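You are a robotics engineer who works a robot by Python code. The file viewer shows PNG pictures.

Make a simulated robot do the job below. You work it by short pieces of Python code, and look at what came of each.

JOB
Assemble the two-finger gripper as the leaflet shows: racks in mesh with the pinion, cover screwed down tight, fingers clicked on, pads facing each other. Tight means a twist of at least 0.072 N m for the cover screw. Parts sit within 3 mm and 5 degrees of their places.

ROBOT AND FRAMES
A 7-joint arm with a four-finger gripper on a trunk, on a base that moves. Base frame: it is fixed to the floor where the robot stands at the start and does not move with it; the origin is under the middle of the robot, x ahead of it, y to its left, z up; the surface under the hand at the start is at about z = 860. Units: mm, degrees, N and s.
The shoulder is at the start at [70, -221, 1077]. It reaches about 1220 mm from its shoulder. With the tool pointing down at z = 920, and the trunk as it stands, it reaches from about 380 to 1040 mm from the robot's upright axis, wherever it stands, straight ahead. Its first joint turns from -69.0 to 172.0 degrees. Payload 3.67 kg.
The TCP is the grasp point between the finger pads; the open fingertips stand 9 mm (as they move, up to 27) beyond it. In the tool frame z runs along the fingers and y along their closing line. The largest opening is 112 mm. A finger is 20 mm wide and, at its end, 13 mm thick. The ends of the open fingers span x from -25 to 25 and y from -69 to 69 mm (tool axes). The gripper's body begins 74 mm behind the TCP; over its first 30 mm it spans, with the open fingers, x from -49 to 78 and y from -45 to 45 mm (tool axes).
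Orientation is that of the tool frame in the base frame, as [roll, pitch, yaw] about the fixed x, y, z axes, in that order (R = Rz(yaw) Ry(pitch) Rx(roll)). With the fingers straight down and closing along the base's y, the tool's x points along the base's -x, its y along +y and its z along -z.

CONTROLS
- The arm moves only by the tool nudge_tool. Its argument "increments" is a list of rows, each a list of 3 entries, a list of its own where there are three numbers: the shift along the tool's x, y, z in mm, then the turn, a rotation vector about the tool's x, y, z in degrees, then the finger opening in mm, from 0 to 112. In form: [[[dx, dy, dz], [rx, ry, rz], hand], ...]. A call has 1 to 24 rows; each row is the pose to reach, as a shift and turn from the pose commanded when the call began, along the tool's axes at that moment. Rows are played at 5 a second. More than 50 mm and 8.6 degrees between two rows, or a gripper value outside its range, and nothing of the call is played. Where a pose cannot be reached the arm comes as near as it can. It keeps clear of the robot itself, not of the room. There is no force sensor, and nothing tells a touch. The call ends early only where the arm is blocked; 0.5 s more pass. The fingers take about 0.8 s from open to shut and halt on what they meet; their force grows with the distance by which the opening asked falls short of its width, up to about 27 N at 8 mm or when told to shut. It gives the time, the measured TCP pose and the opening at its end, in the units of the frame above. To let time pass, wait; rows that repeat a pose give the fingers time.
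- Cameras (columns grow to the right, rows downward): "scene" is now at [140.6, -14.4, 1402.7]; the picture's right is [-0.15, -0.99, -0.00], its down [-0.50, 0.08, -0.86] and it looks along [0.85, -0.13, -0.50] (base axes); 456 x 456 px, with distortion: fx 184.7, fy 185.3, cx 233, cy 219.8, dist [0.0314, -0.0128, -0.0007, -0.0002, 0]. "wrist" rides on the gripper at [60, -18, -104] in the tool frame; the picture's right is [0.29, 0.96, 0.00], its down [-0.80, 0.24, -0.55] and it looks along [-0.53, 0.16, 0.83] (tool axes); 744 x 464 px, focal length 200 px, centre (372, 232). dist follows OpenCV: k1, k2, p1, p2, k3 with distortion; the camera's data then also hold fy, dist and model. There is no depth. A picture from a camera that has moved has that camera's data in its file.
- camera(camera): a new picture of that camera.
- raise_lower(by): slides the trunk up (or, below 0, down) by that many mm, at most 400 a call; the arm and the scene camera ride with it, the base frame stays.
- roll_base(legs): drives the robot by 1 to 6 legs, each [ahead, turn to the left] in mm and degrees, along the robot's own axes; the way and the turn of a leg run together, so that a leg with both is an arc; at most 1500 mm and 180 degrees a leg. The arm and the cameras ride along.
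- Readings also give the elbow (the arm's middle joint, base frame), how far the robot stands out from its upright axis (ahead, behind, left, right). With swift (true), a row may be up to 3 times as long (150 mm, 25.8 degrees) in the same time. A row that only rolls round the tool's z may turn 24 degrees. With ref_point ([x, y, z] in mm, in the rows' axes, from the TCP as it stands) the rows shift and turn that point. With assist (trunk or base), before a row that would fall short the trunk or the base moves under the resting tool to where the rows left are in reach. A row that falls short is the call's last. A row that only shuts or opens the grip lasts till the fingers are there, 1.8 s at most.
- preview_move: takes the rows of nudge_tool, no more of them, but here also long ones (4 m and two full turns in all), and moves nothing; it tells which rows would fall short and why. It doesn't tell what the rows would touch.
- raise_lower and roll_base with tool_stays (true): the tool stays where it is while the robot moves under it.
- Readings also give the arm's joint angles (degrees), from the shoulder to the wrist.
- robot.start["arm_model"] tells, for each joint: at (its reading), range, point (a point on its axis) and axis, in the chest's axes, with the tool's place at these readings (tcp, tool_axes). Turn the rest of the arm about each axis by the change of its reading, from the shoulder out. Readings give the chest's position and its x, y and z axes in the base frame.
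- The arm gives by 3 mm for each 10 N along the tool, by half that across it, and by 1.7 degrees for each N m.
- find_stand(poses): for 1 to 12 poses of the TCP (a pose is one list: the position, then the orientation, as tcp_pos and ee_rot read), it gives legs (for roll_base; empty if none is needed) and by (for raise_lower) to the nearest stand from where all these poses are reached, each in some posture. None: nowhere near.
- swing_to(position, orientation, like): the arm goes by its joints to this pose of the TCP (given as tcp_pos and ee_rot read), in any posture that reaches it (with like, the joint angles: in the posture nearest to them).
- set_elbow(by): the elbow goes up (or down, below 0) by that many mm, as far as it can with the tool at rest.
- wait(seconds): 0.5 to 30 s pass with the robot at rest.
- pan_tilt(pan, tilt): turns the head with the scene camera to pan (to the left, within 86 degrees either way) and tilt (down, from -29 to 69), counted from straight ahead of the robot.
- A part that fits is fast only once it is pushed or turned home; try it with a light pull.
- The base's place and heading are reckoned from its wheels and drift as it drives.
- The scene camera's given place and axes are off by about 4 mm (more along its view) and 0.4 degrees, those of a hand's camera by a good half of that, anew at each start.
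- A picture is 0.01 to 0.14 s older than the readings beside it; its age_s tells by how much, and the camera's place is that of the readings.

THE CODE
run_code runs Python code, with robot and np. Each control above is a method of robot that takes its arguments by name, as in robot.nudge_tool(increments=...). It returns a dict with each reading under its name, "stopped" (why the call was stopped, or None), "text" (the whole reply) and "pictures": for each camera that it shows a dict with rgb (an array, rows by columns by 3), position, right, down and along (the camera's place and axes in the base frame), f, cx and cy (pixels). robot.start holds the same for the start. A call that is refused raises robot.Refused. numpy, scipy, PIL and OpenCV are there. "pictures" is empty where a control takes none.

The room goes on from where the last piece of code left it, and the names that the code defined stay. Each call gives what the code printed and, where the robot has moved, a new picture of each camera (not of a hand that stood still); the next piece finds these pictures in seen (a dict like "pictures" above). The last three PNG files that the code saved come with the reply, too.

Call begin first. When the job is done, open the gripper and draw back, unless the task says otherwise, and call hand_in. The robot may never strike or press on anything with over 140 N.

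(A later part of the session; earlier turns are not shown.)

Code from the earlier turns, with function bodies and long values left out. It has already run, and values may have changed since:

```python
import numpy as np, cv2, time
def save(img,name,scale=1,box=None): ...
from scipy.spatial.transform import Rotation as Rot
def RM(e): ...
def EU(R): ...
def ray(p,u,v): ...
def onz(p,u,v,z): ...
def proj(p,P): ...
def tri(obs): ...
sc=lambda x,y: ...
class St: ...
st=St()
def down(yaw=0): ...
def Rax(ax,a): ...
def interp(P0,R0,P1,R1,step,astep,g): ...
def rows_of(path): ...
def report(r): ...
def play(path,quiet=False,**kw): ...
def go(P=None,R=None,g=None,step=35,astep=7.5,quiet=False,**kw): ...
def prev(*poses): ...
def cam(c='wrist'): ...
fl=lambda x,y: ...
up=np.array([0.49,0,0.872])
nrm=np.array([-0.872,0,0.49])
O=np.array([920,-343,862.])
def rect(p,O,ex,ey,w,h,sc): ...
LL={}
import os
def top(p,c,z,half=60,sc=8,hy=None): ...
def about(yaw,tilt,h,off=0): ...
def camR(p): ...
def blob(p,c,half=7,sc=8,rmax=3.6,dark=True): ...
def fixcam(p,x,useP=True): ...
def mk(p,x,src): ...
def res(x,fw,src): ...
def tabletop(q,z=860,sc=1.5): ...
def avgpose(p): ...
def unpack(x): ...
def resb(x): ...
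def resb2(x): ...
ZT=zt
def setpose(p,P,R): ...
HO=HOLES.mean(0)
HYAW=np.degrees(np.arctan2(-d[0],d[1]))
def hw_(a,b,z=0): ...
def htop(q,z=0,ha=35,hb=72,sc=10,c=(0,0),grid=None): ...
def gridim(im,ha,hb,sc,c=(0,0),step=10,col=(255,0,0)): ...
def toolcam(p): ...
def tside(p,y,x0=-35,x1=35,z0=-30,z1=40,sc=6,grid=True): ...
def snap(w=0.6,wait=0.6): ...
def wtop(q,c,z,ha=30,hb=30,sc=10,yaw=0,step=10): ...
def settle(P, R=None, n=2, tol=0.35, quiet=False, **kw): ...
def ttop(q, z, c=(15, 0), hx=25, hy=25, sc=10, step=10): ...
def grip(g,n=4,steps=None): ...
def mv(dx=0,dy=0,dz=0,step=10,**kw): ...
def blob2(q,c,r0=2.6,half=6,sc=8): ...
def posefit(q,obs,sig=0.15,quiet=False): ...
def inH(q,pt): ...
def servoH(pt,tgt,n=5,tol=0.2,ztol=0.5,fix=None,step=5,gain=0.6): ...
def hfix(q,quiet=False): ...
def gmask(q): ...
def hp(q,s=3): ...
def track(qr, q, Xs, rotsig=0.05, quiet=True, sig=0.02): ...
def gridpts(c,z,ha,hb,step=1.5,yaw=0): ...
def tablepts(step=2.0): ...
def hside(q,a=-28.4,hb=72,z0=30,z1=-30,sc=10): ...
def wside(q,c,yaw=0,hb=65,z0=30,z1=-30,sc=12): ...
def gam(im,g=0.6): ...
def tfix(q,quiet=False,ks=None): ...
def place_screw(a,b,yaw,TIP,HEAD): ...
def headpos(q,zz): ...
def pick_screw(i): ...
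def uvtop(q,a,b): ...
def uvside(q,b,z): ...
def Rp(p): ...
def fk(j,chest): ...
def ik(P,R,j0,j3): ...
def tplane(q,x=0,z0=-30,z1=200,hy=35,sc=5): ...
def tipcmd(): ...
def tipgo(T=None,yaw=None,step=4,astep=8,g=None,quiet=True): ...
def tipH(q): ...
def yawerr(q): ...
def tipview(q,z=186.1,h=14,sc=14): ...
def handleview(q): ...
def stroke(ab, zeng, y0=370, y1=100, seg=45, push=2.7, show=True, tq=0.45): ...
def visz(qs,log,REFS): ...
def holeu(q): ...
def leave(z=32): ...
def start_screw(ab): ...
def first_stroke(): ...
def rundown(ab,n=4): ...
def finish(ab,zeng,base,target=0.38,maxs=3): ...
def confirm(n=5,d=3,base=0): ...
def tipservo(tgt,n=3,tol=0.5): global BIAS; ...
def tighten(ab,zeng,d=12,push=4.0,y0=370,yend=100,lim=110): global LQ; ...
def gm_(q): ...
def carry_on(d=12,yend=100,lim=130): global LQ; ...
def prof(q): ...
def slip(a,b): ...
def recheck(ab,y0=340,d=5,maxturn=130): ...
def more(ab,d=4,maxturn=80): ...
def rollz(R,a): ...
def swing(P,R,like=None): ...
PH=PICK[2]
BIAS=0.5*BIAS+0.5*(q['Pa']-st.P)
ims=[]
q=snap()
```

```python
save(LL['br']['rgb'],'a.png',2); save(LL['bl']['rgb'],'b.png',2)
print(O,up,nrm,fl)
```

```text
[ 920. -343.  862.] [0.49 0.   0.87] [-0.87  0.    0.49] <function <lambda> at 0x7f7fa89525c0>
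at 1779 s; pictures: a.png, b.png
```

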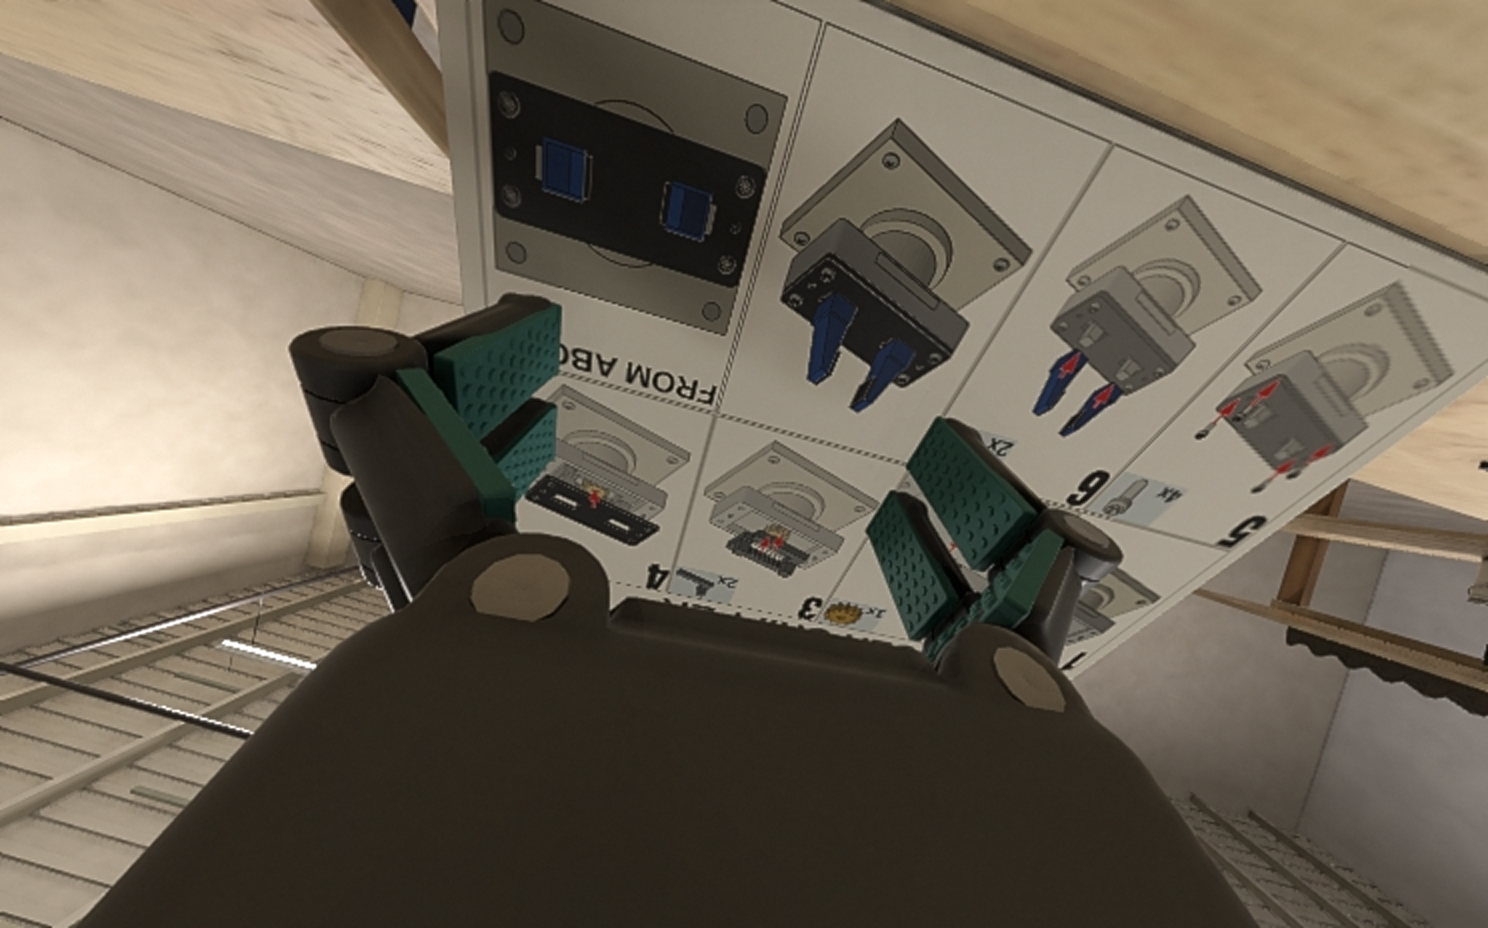

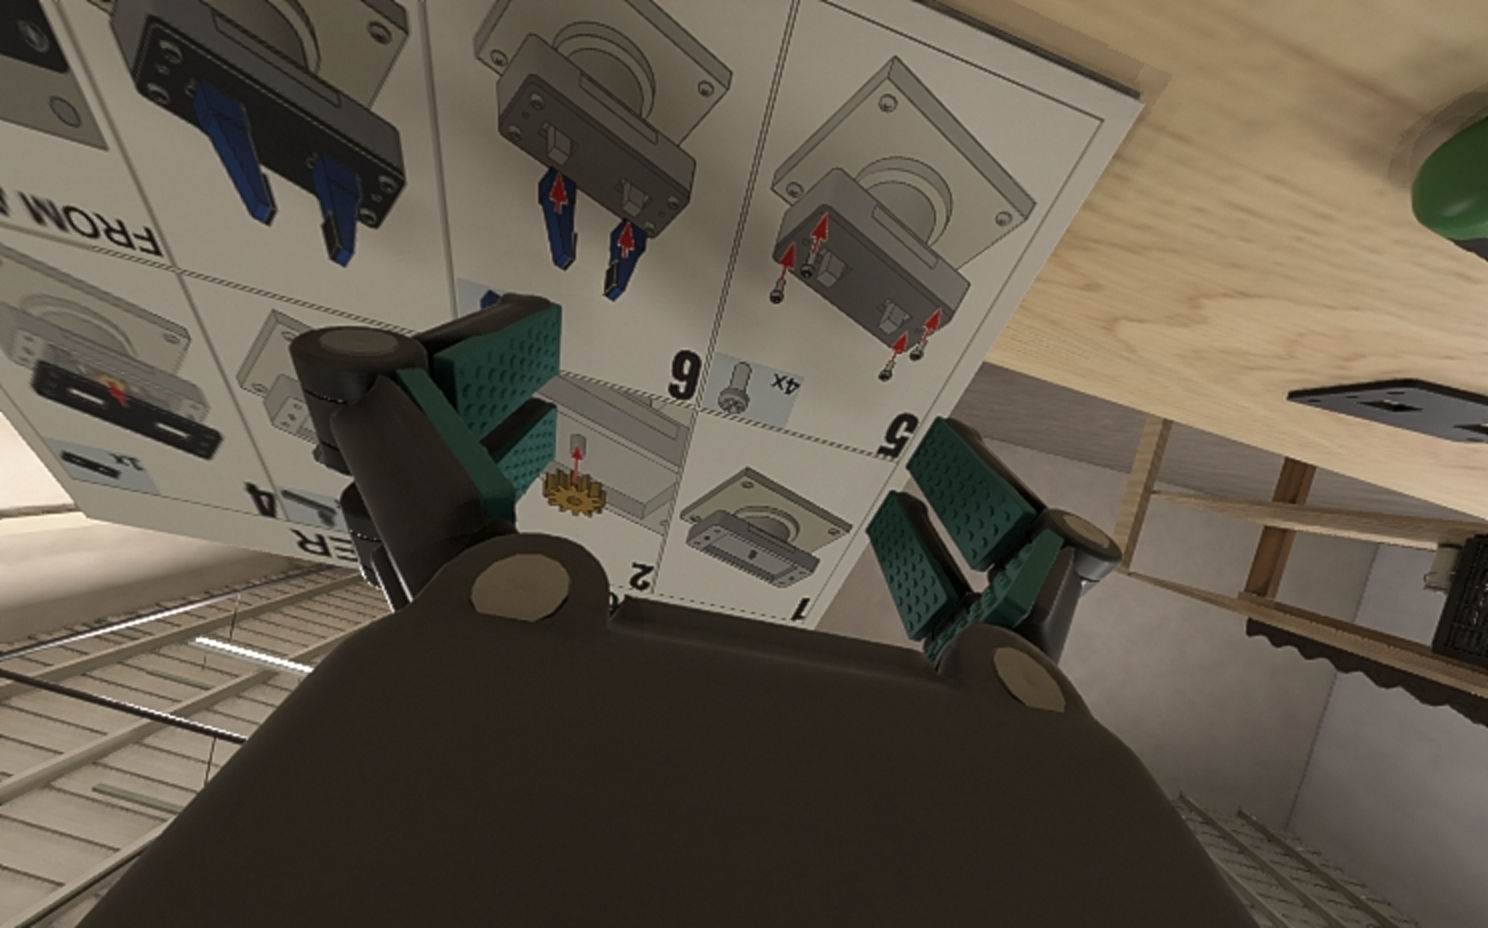

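```python
p=LL['br']
# homography from the four screws in the top view
src=np.float32([[509,103],[744,186],[727,264],[511,196]])/2-0.25
dst=np.float32([[-56,18],[56,18],[56,-18],[-56,-18]])
sc=10
M=cv2.getPerspectiveTransform(src,np.float32([[(x+70)*sc,(35-y)*sc] for x,y in dst]))
im=cv2.warpPerspective(p['rgb'],M,(140*sc,70*sc),flags=cv2.INTER_CUBIC)
save(gridim(gam(im,0.6),35,70,sc,step=10),'a.png')
save(gam(LL['bl']['rgb'],0.7),'b.png',6,box=(60,20,360,160))
```

```text
at 1779 s; pictures: a.png, b.png
```

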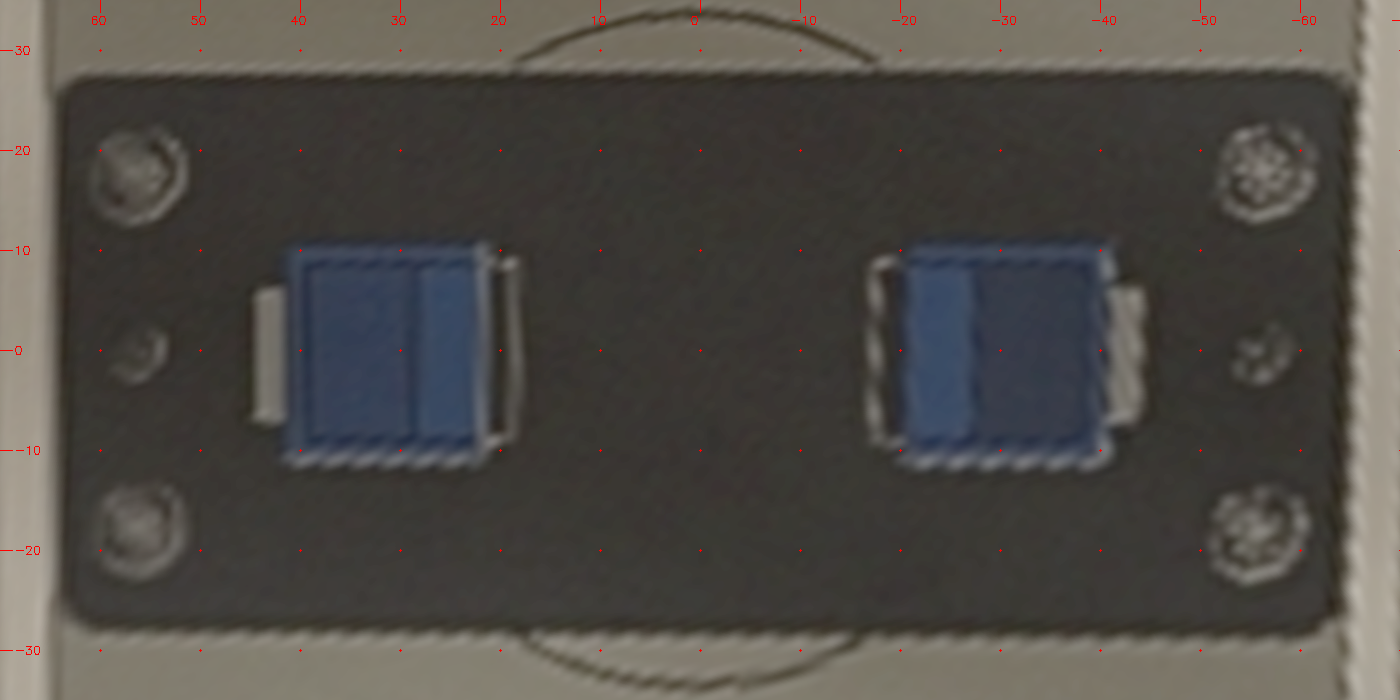

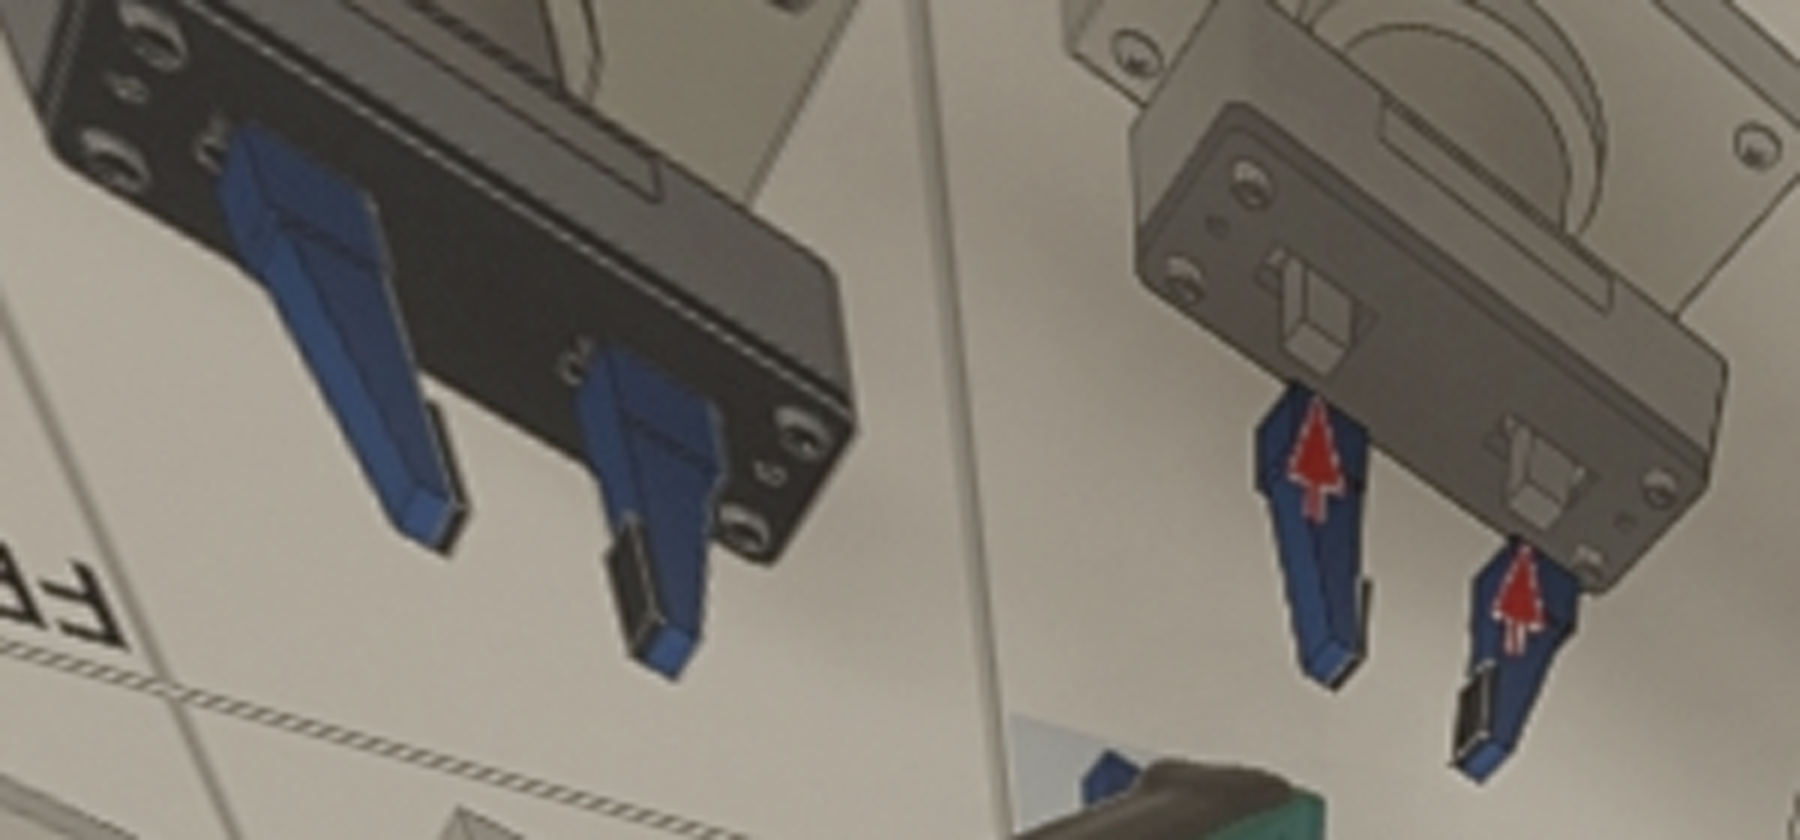

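```python
FV=[]
for P,yw in (((808,-185,975),90),((850,-221,975),45),((850,-215,975),0)):
    go([st.P[0],st.P[1],max(st.P[2],975)],quiet=True)
    go(P,down(yw),g=50,step=25,astep=8)
    q=snap(); BIAS=q['Pa']-st.P; FV.append(snap())
save(np.hstack([wtop(q,(808,-221),ZT,ha=30,hb=30,sc=10) for q in FV]),'a.png')
save(np.hstack([gam(wtop(q,(812,-221),ZT+70,ha=30,hb=30,sc=10),0.7) for q in FV]),'b.png')
save(np.hstack([gam(cv2.resize(q['rgb'][80:260,300:450],None,fx=4,fy=4,interpolation=cv2.INTER_CUBIC),0.7) for q in FV]),'c.png')
```

```text
t 1780.1 tcp [ 809.2 -185.4  974.8] err [ 1.2 -0.4 -0.2] rerr [-0.2 -0.3  0. ] gap 49.7 J [109.  29.  42.  91. -70. -53. -42.] 
t 1783.2 tcp [ 850.7 -219.3  975.9] err [0.7 1.7 0.9] rerr [ 0.14 -0.14 -0.  ] gap 49.7 J [109.  27.  38.  84. -62. -52.  -6.] 
t 1786.3 tcp [ 850.5 -215.   976.4] err [0.5 0.  1.4] rerr [ 0.2 -0.2 -0.1] gap 49.7 J [112.  23.  32.  84. -56. -48.  36.]
at 1787 s; pictures: scene, wrist, a.png, b.png, c.png
```

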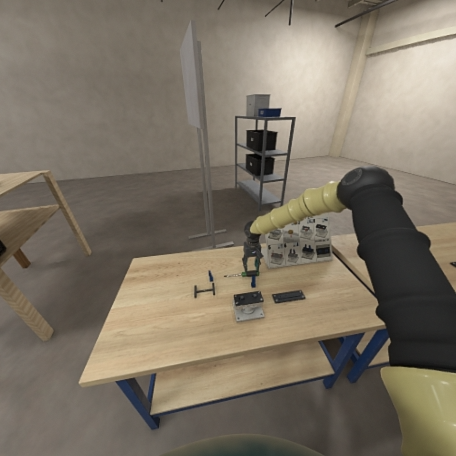

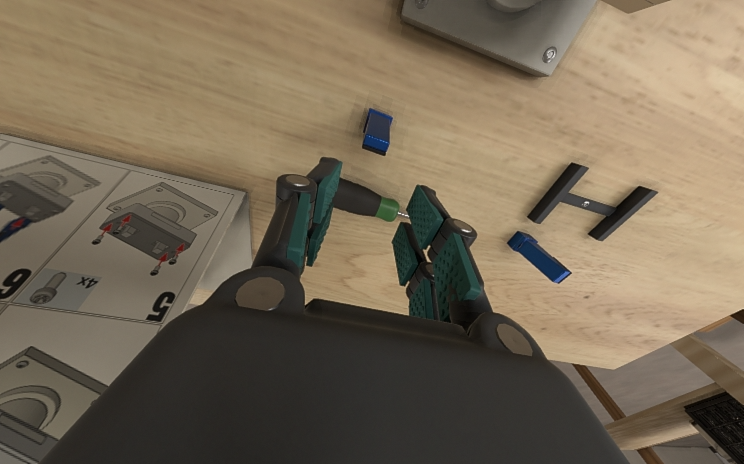

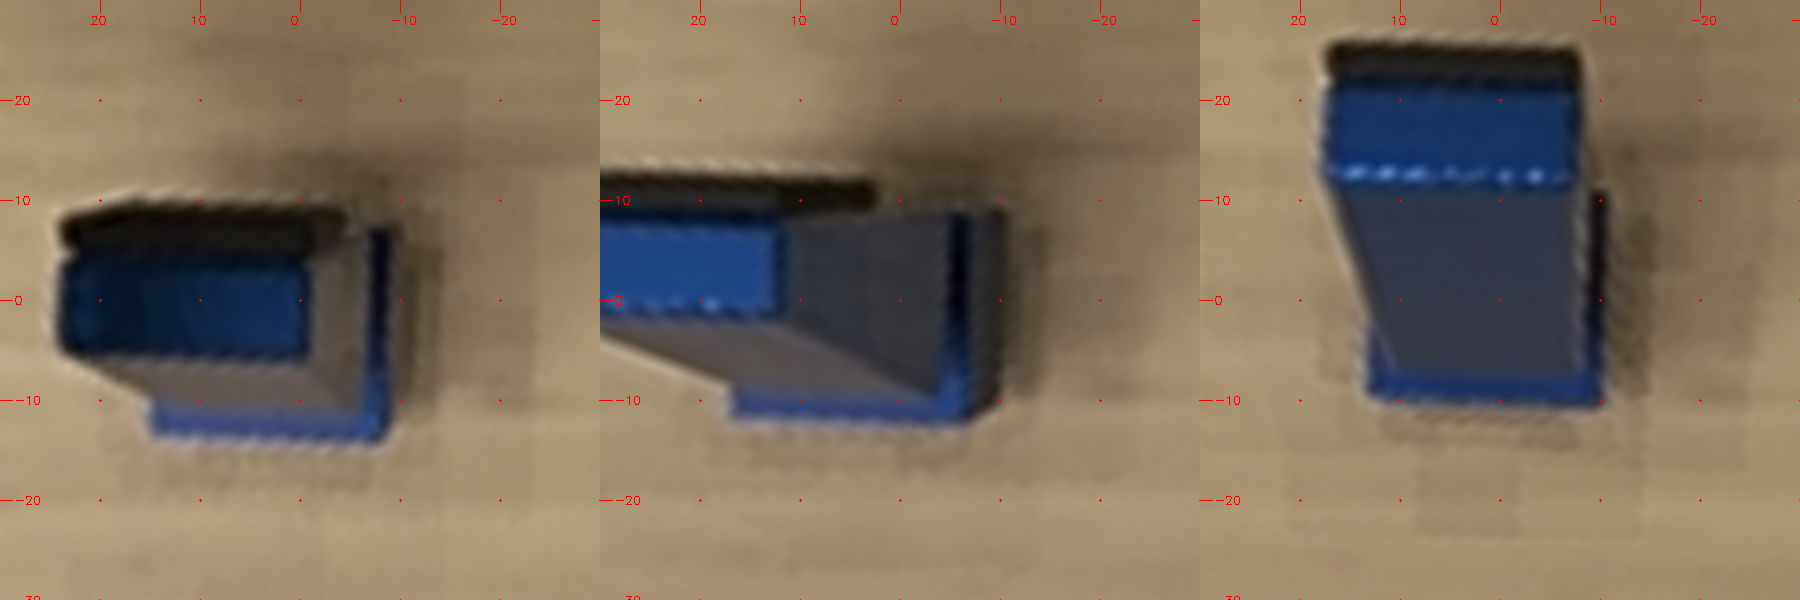

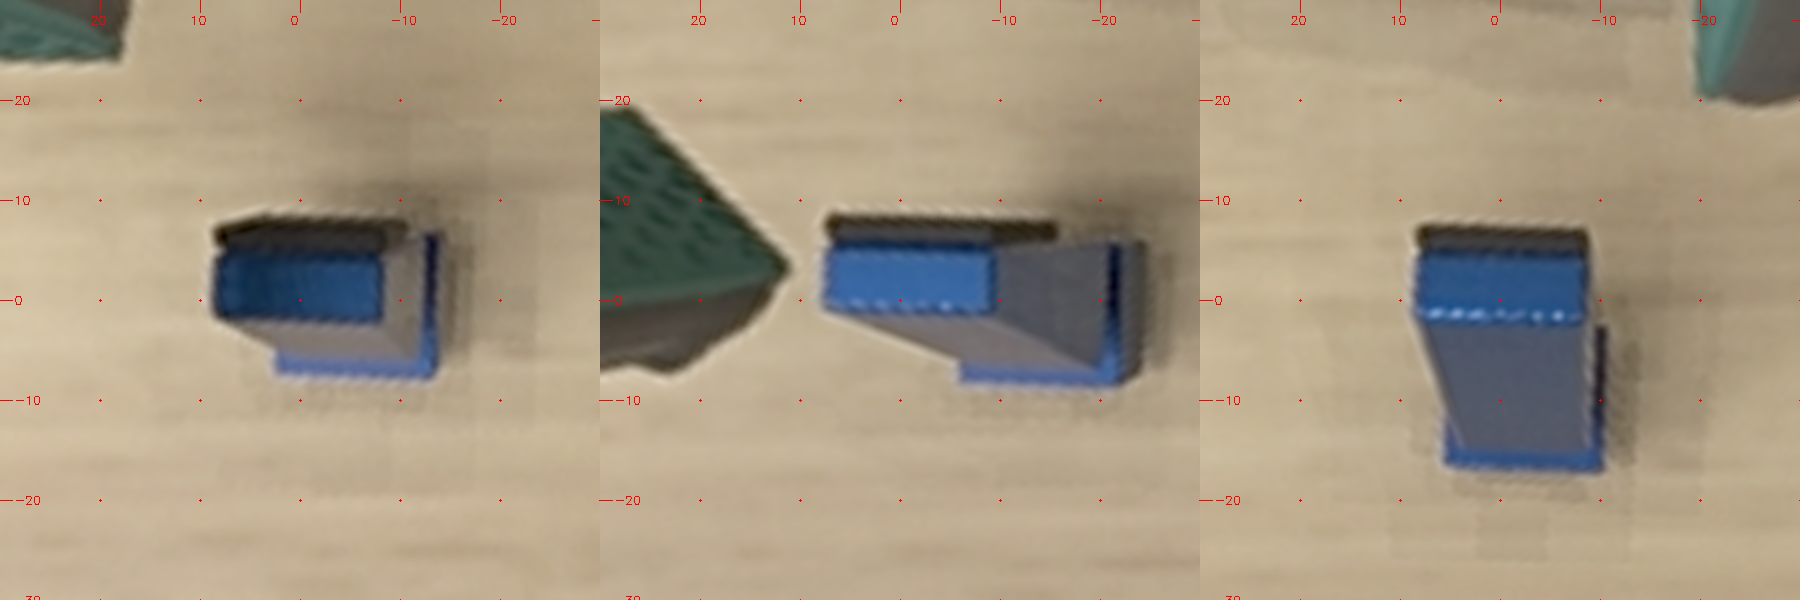

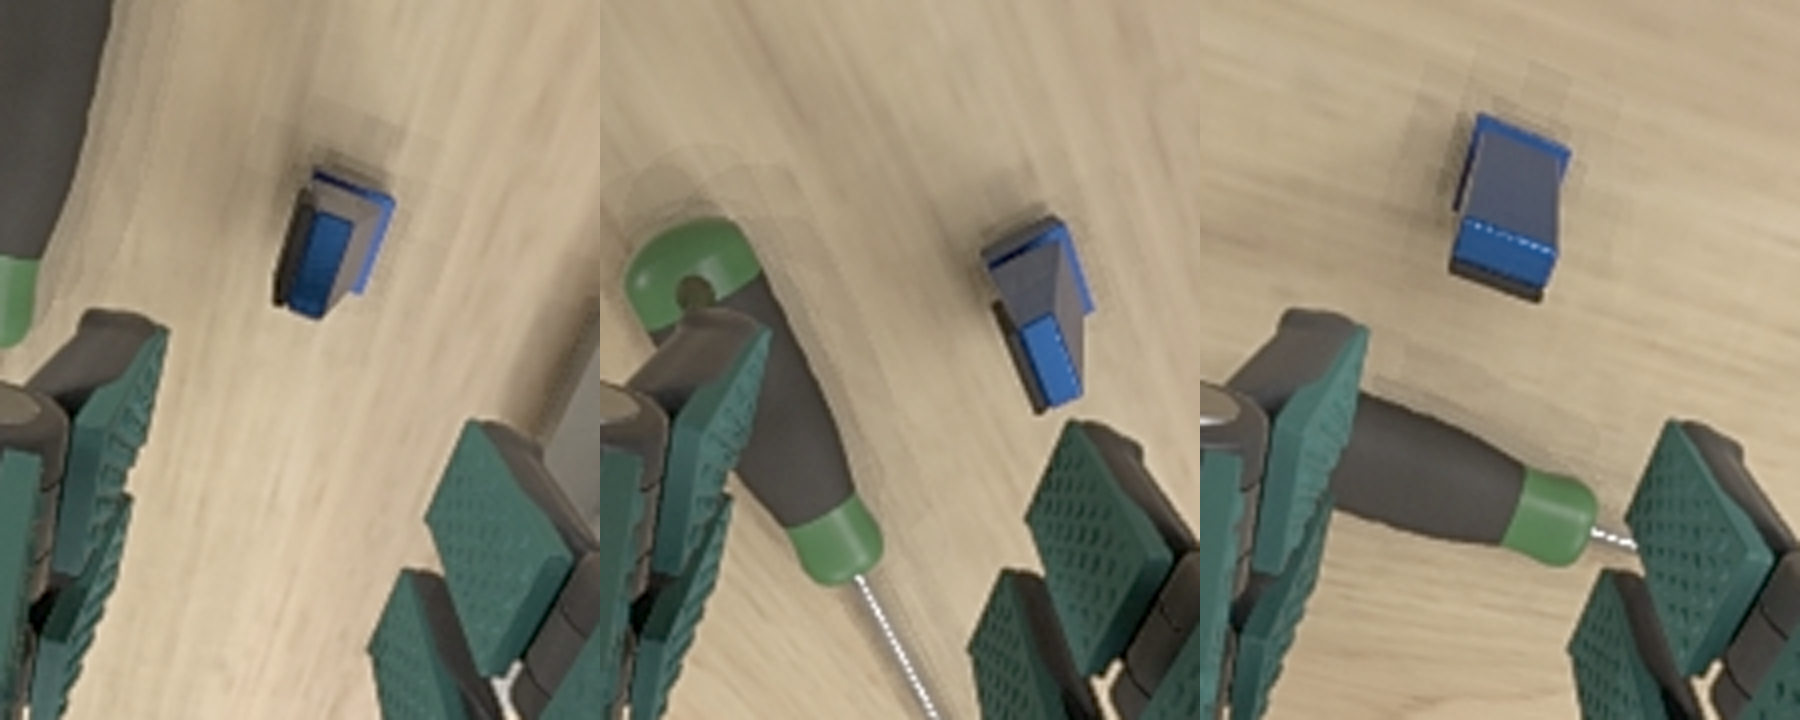

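```python
R1_=down(-1.2)
go([828.5,-221.2,965]-BIAS,R1_,g=36,step=20)
q=snap(); save(gam(ttop(q,q['TP'][2]-(ZT+70),sc=12),0.7),'a.png')
go(np.array([828.5,-221.2,925.5])-BIAS,step=8)
q=settle([828.5,-221.2,925.5]); QF0=q
save(np.hstack([gam(ttop(q,q['TP'][2]-(ZT+70),sc=12),0.7),gam(ttop(q,q['TP'][2]-(ZT),c=(20,0),sc=12),0.7)]),'b.png')
save(gam(q['rgb'],0.7),'c.png',4,box=(280,100,480,300))
```

```text
t 1788.3 tcp [ 828.  -221.1  965.5] err [0.41 0.83 1.12] rerr [-0.3  -0.09 -0.  ] gap 35.5 J [113.  23.  29.  87. -57. -45.  39.] 
t 1790.2 tcp [ 827.9 -223.9  925.1] err [ 0.31 -1.97  0.22] rerr [-0.3   0.01  0.  ] gap 35.5 J [110.  23.  29.  86. -58. -43.  39.] 
at [ 828.66 -221.11  925.5 ] err [ 0.16  0.09 -0.  ] cmd [ 827.76 -221.68  924.93] g 35.5
at 1793 s; pictures: scene, wrist, a.png, b.png, c.png
```

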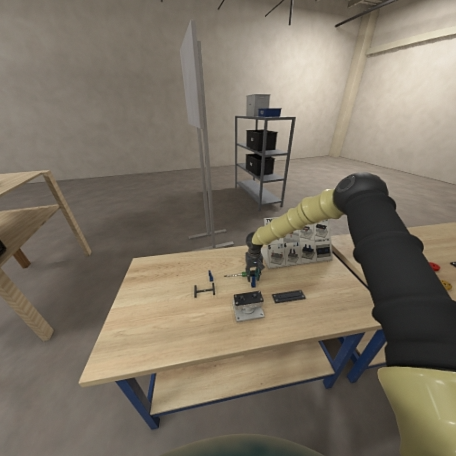

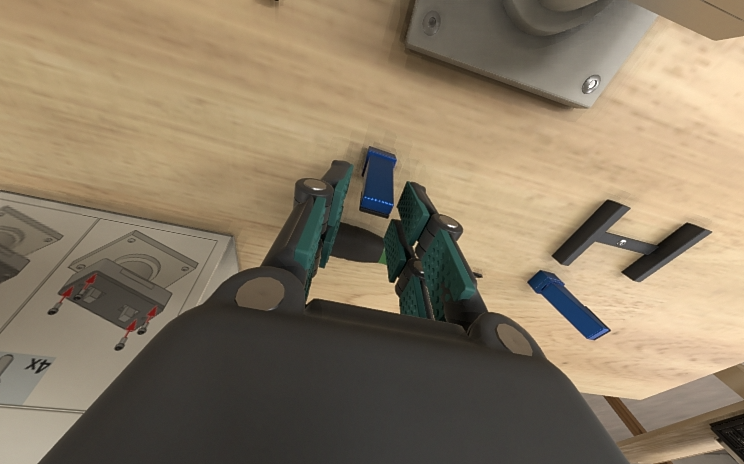

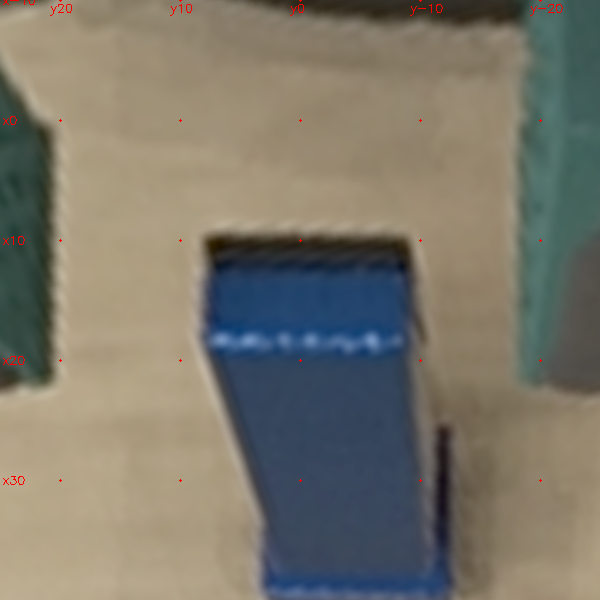

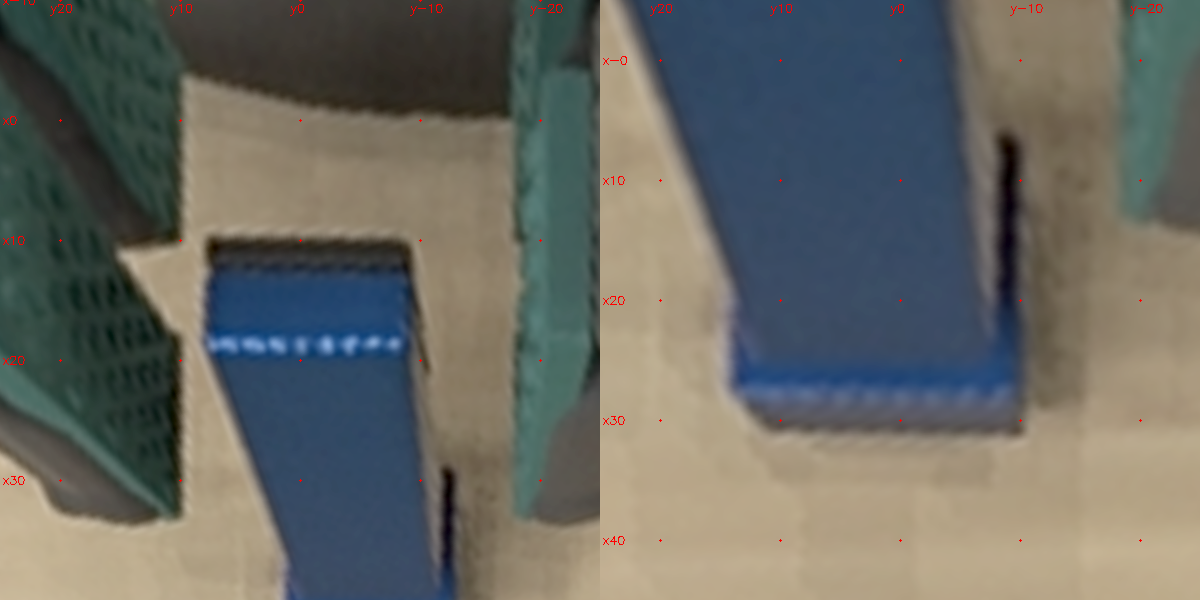

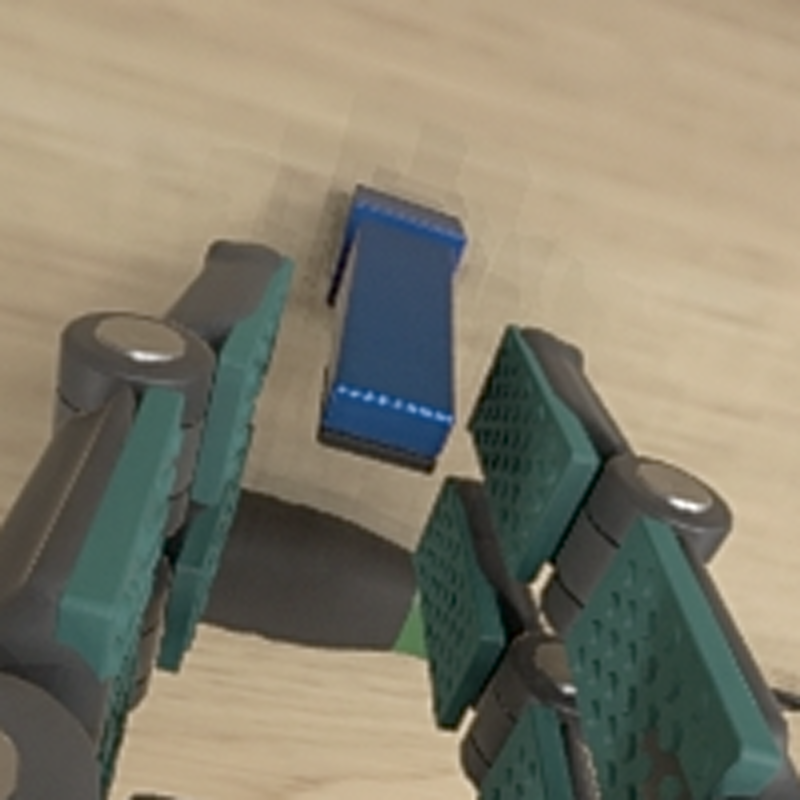

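```python
q=settle([828.6,-220.8,921.5]); QF0=q
grip(19,steps=[31,27,23],n=3); qa=snap()
grip(6,steps=[15,11],n=4); qb=snap()
ZB1=np.mean([QF0['Pa'][2],qa['Pa'][2],qb['Pa'][2]])-ZT; print('bottom at tool z',ZB1)
mv(dz=8,step=4); mv(dz=30,step=15); qc=snap()
save(np.hstack([gam(ttop(x,ZB1,c=(18,0),hx=20,hy=20,sc=12,step=5),0.7) for x in (QF0,qa,qb,qc)]),'a.png')
save(gam(qc['rgb'],0.7),'c.png',4,box=(280,100,480,300))
```

```text
at [ 828.85 -220.78  921.86] err [0.25 0.02 0.36] cmd [ 828.23 -221.28  920.77] g 35.5
t 1798.1 tcp [ 828.9 -221.2  921.4] err [0.67 0.08 0.63] rerr [-0.2  0.   0. ] gap 18.8 J [109.  23.  29.  85. -58. -43.  39.] 
t 1800.3 tcp [ 827.9 -220.7  920.4] err [-0.33  0.58 -0.37] rerr [-0.2  0.   0.1] gap 17.9 J [109.  22.  29.  85. -57. -43.  39.] 
bottom at tool z 61.23606940186812
t 1801.8 tcp [ 828.1 -220.   928.9] err [-0.13  1.28  0.13] rerr [-0.2 -0.1 -0. ] gap 17.9 J [110.  23.  29.  86. -57. -43.  39.] 
t 1802.6 tcp [ 828.4 -220.4  959.3] err [0.17 0.88 0.53] rerr [-0.2  0.   0. ] gap 17.9 J [112.  24.  30.  87. -57. -45.  39.]
at 1803 s; pictures: scene, wrist, a.png, c.png
```

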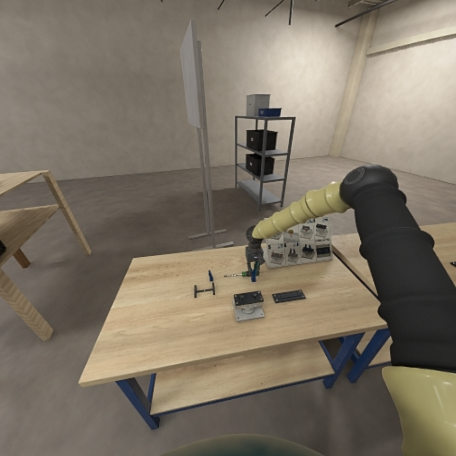

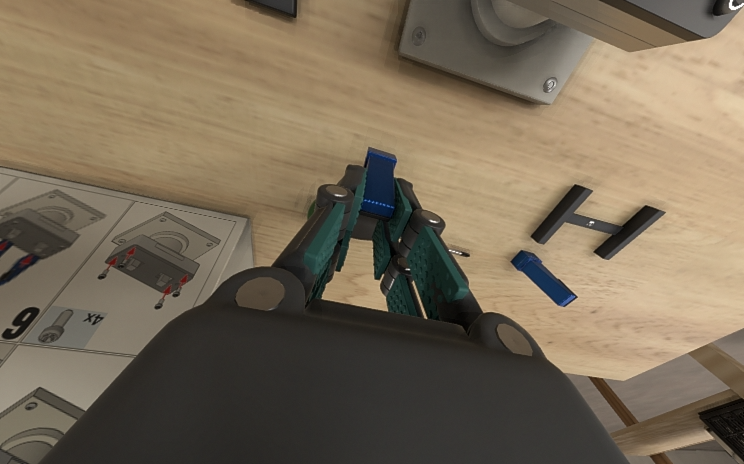

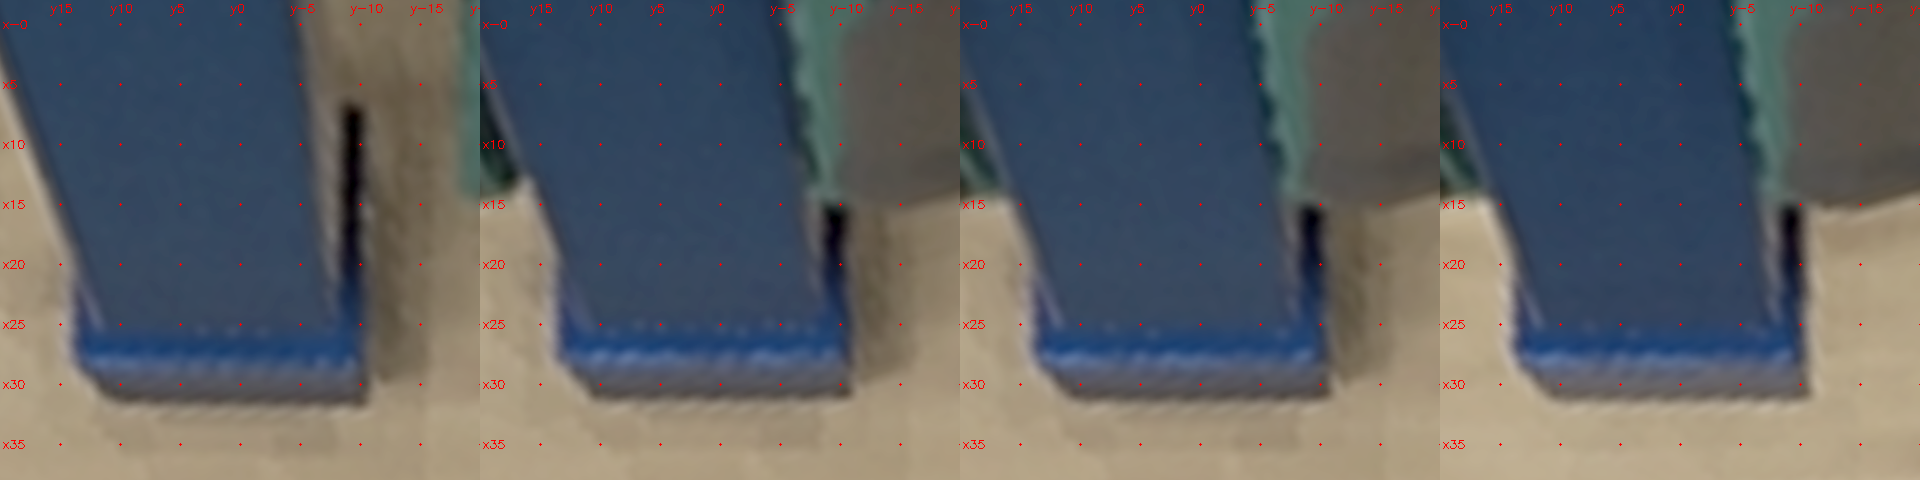

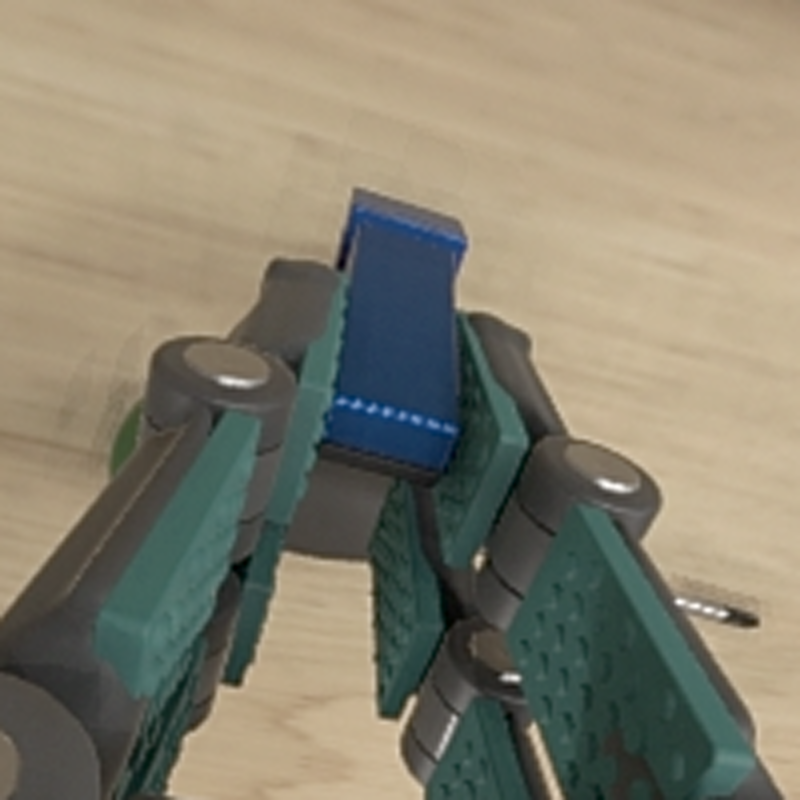

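```python
FB=np.array([20.8,0,61.2]); RF=down(90+HYAW)
def fpos(a,b,z,R=None): return hw_(a,b,z)-(RF if R is None else R)@FB
go([828,-220,1050],step=25)
go(fpos(0.3,-8,55),RF,step=25,astep=7)
q=snap(); BIAS=q['Pa']-st.P; q=snap(); print(inH(q,FB)); qf=tfix(q); print(inH(qf,FB))
go(fpos(0.3,-8,30)-BIAS,step=10); q2=snap(); print(inH(q2,FB)); q2f=tfix(q2); print(inH(q2f,FB))
save(np.hstack([gam(wtop(x,hw_(0,-35),HO[2]+20,ha=25,hb=30,sc=14,yaw=HYAW,step=5),0.6) for x in (qf,q2f)]),'a.png')
save(gam(q2['rgb'],0.7),'c.png',4,box=(260,60,500,280))
```

```text
t 1804.4 tcp [ 827.9 -218.6 1051.2] err [-0.1  1.4  1.2] rerr [-0.2 -0.1  0.1] gap 17.9 J [120.  25.  31.  90. -54. -50.  38.] 
t 1807.6 tcp [ 679.3 -148.9 1053.8] err [ 0.42 -0.36  0.93] rerr [ 0.   -0.1  -0.02] gap 17.9 J [121.  32.  40. 112. -74. -52. -28.] 
[ 0.7  -8.4  55.62]
  track [-0.25  0.23 -0.    0.   -0.    0.01] 4497
  track [-0.27  0.12 -0.25  0.   -0.    0.01] 3314
  track [-0.3   0.15 -0.14  0.    0.    0.01] 3546
[ 0.44 -8.23 55.49]
t 1809.7 tcp [ 677.4 -148.1 1025.4] err [-1.15  0.09 -1.88] rerr [ 0.   -0.1  -0.22] gap 17.9 J [120.  31.  38. 112. -75. -50. -27.] 
[-0.31 -8.32 28.67]
  track [0.09 0.12 0.23 0.   0.   0.  ] 4081
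  track [ 0.07  0.03  0.02  0.   -0.    0.01] 3304
  track [0.06 0.07 0.13 0.   0.   0.01] 3121
[-0.24 -8.25 28.79]
at 1810 s; pictures: scene, wrist, a.png, c.png
```

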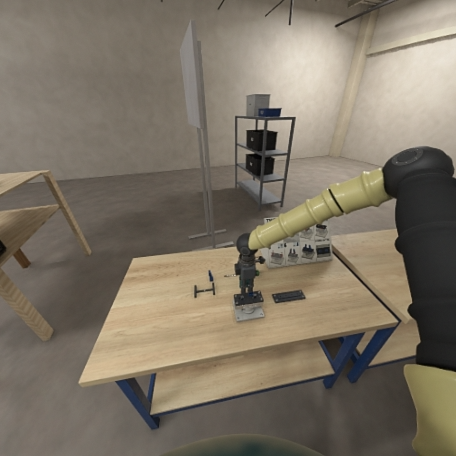

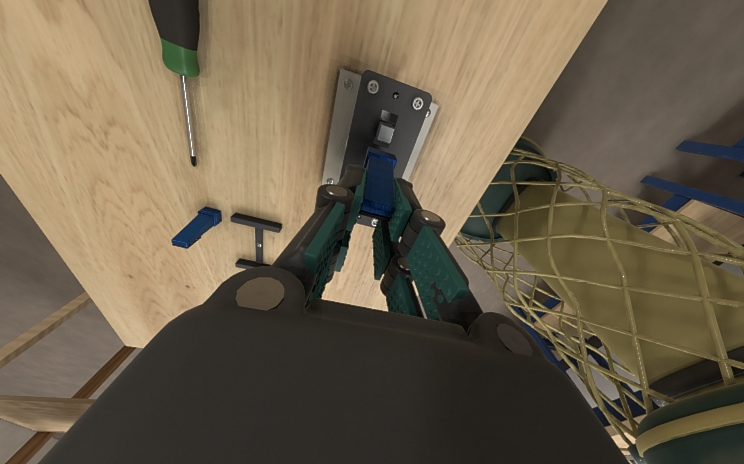

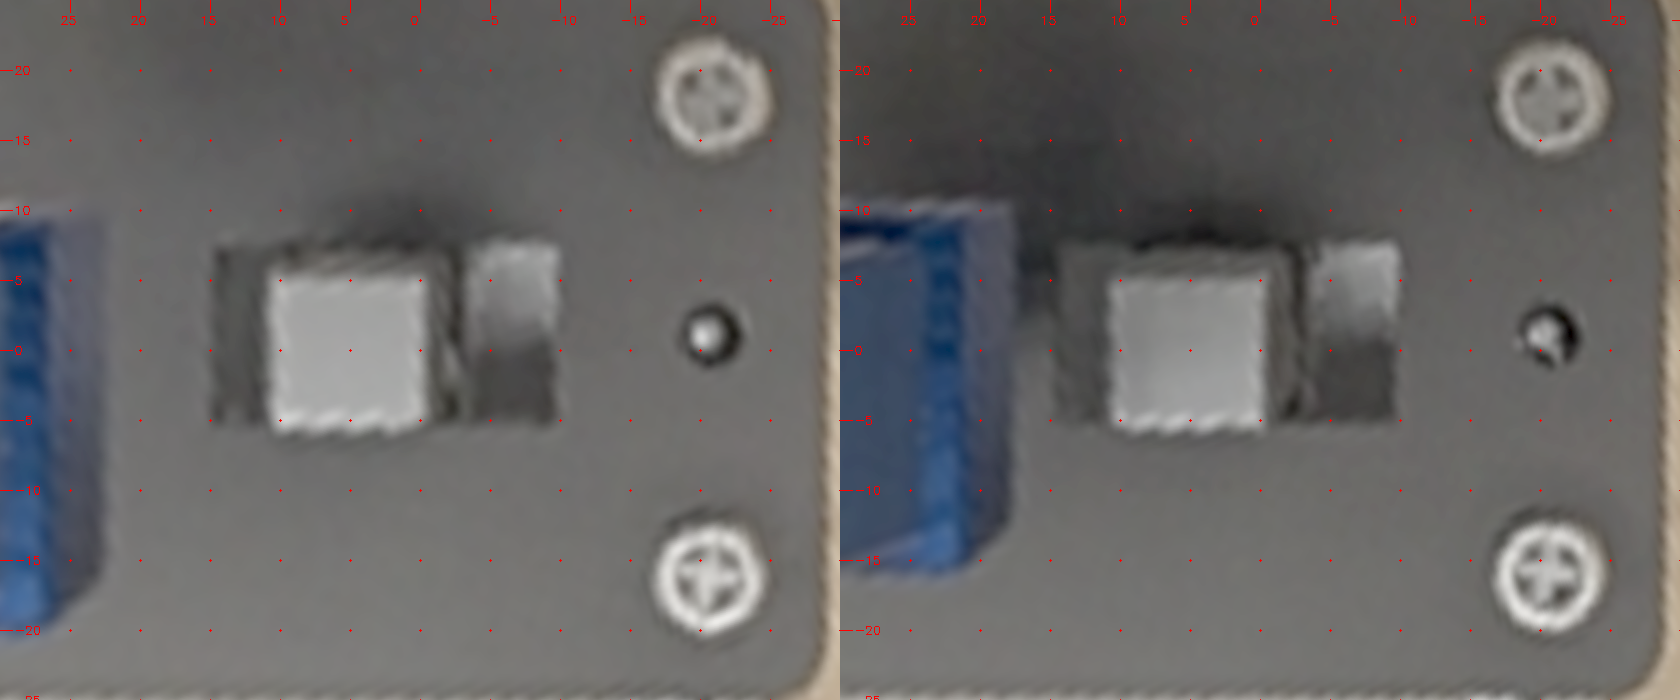

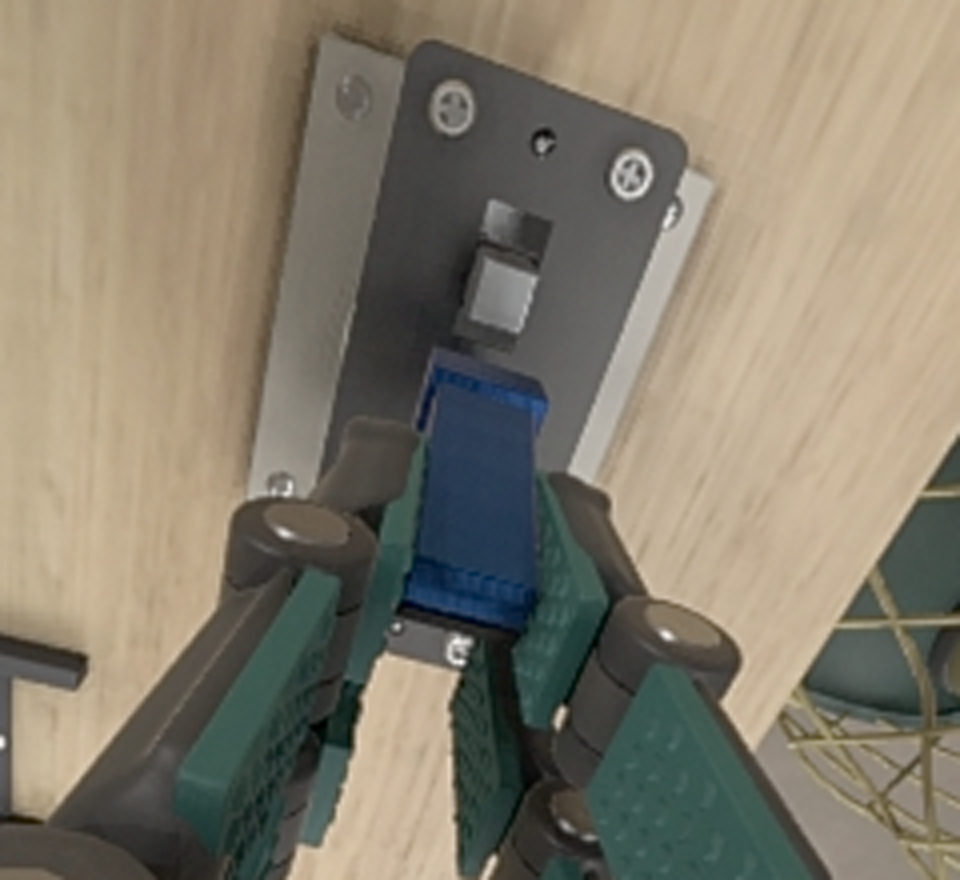

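```python
go(fpos(0,-29.9,26)-BIAS,step=8)
q=servoH(FB,[0,-29.9,23],fix=tfix,tol=0.2,n=7,ztol=0.7)
print(inH(q,FB), np.degrees(Rot.from_matrix(q['TR']@RF.T).as_rotvec()))
def fview(q,b,z): return gam(wtop(q,hw_(0,b),HO[2]+z,ha=20,hb=20,sc=12,yaw=HYAW,step=5),0.6)
save(np.hstack([fview(q,-30,inH(q,FB)[2]),fview(q,-30,6.1),gam(ttop(q,61.2,c=(18,0),hx=20,hy=20,sc=12,step=5),0.6)]),'a.png')
```

```text
t 1811.3 tcp [ 678.4 -169.3 1022.8] err [-0.2   0.8  -0.48] rerr [ 0.   -0.1  -0.22] gap 17.9 J [120.  33.  38. 112. -76. -50. -28.] 
  -> [ -0.19 -29.19  23.37]
  -> [ -0.   -29.64  22.9 ]
  -> [  0.01 -29.61  22.94]
  -> [  0.31 -30.07  23.48]
  -> [  0.3  -30.06  23.46]
  -> [  0.31 -30.06  23.43]
  -> [ -0.32 -30.33  22.98]
[ -0.32 -30.33  22.98] [ 0.03 -0.05 -0.17]
at 1819 s; pictures: scene, wrist, a.png
```

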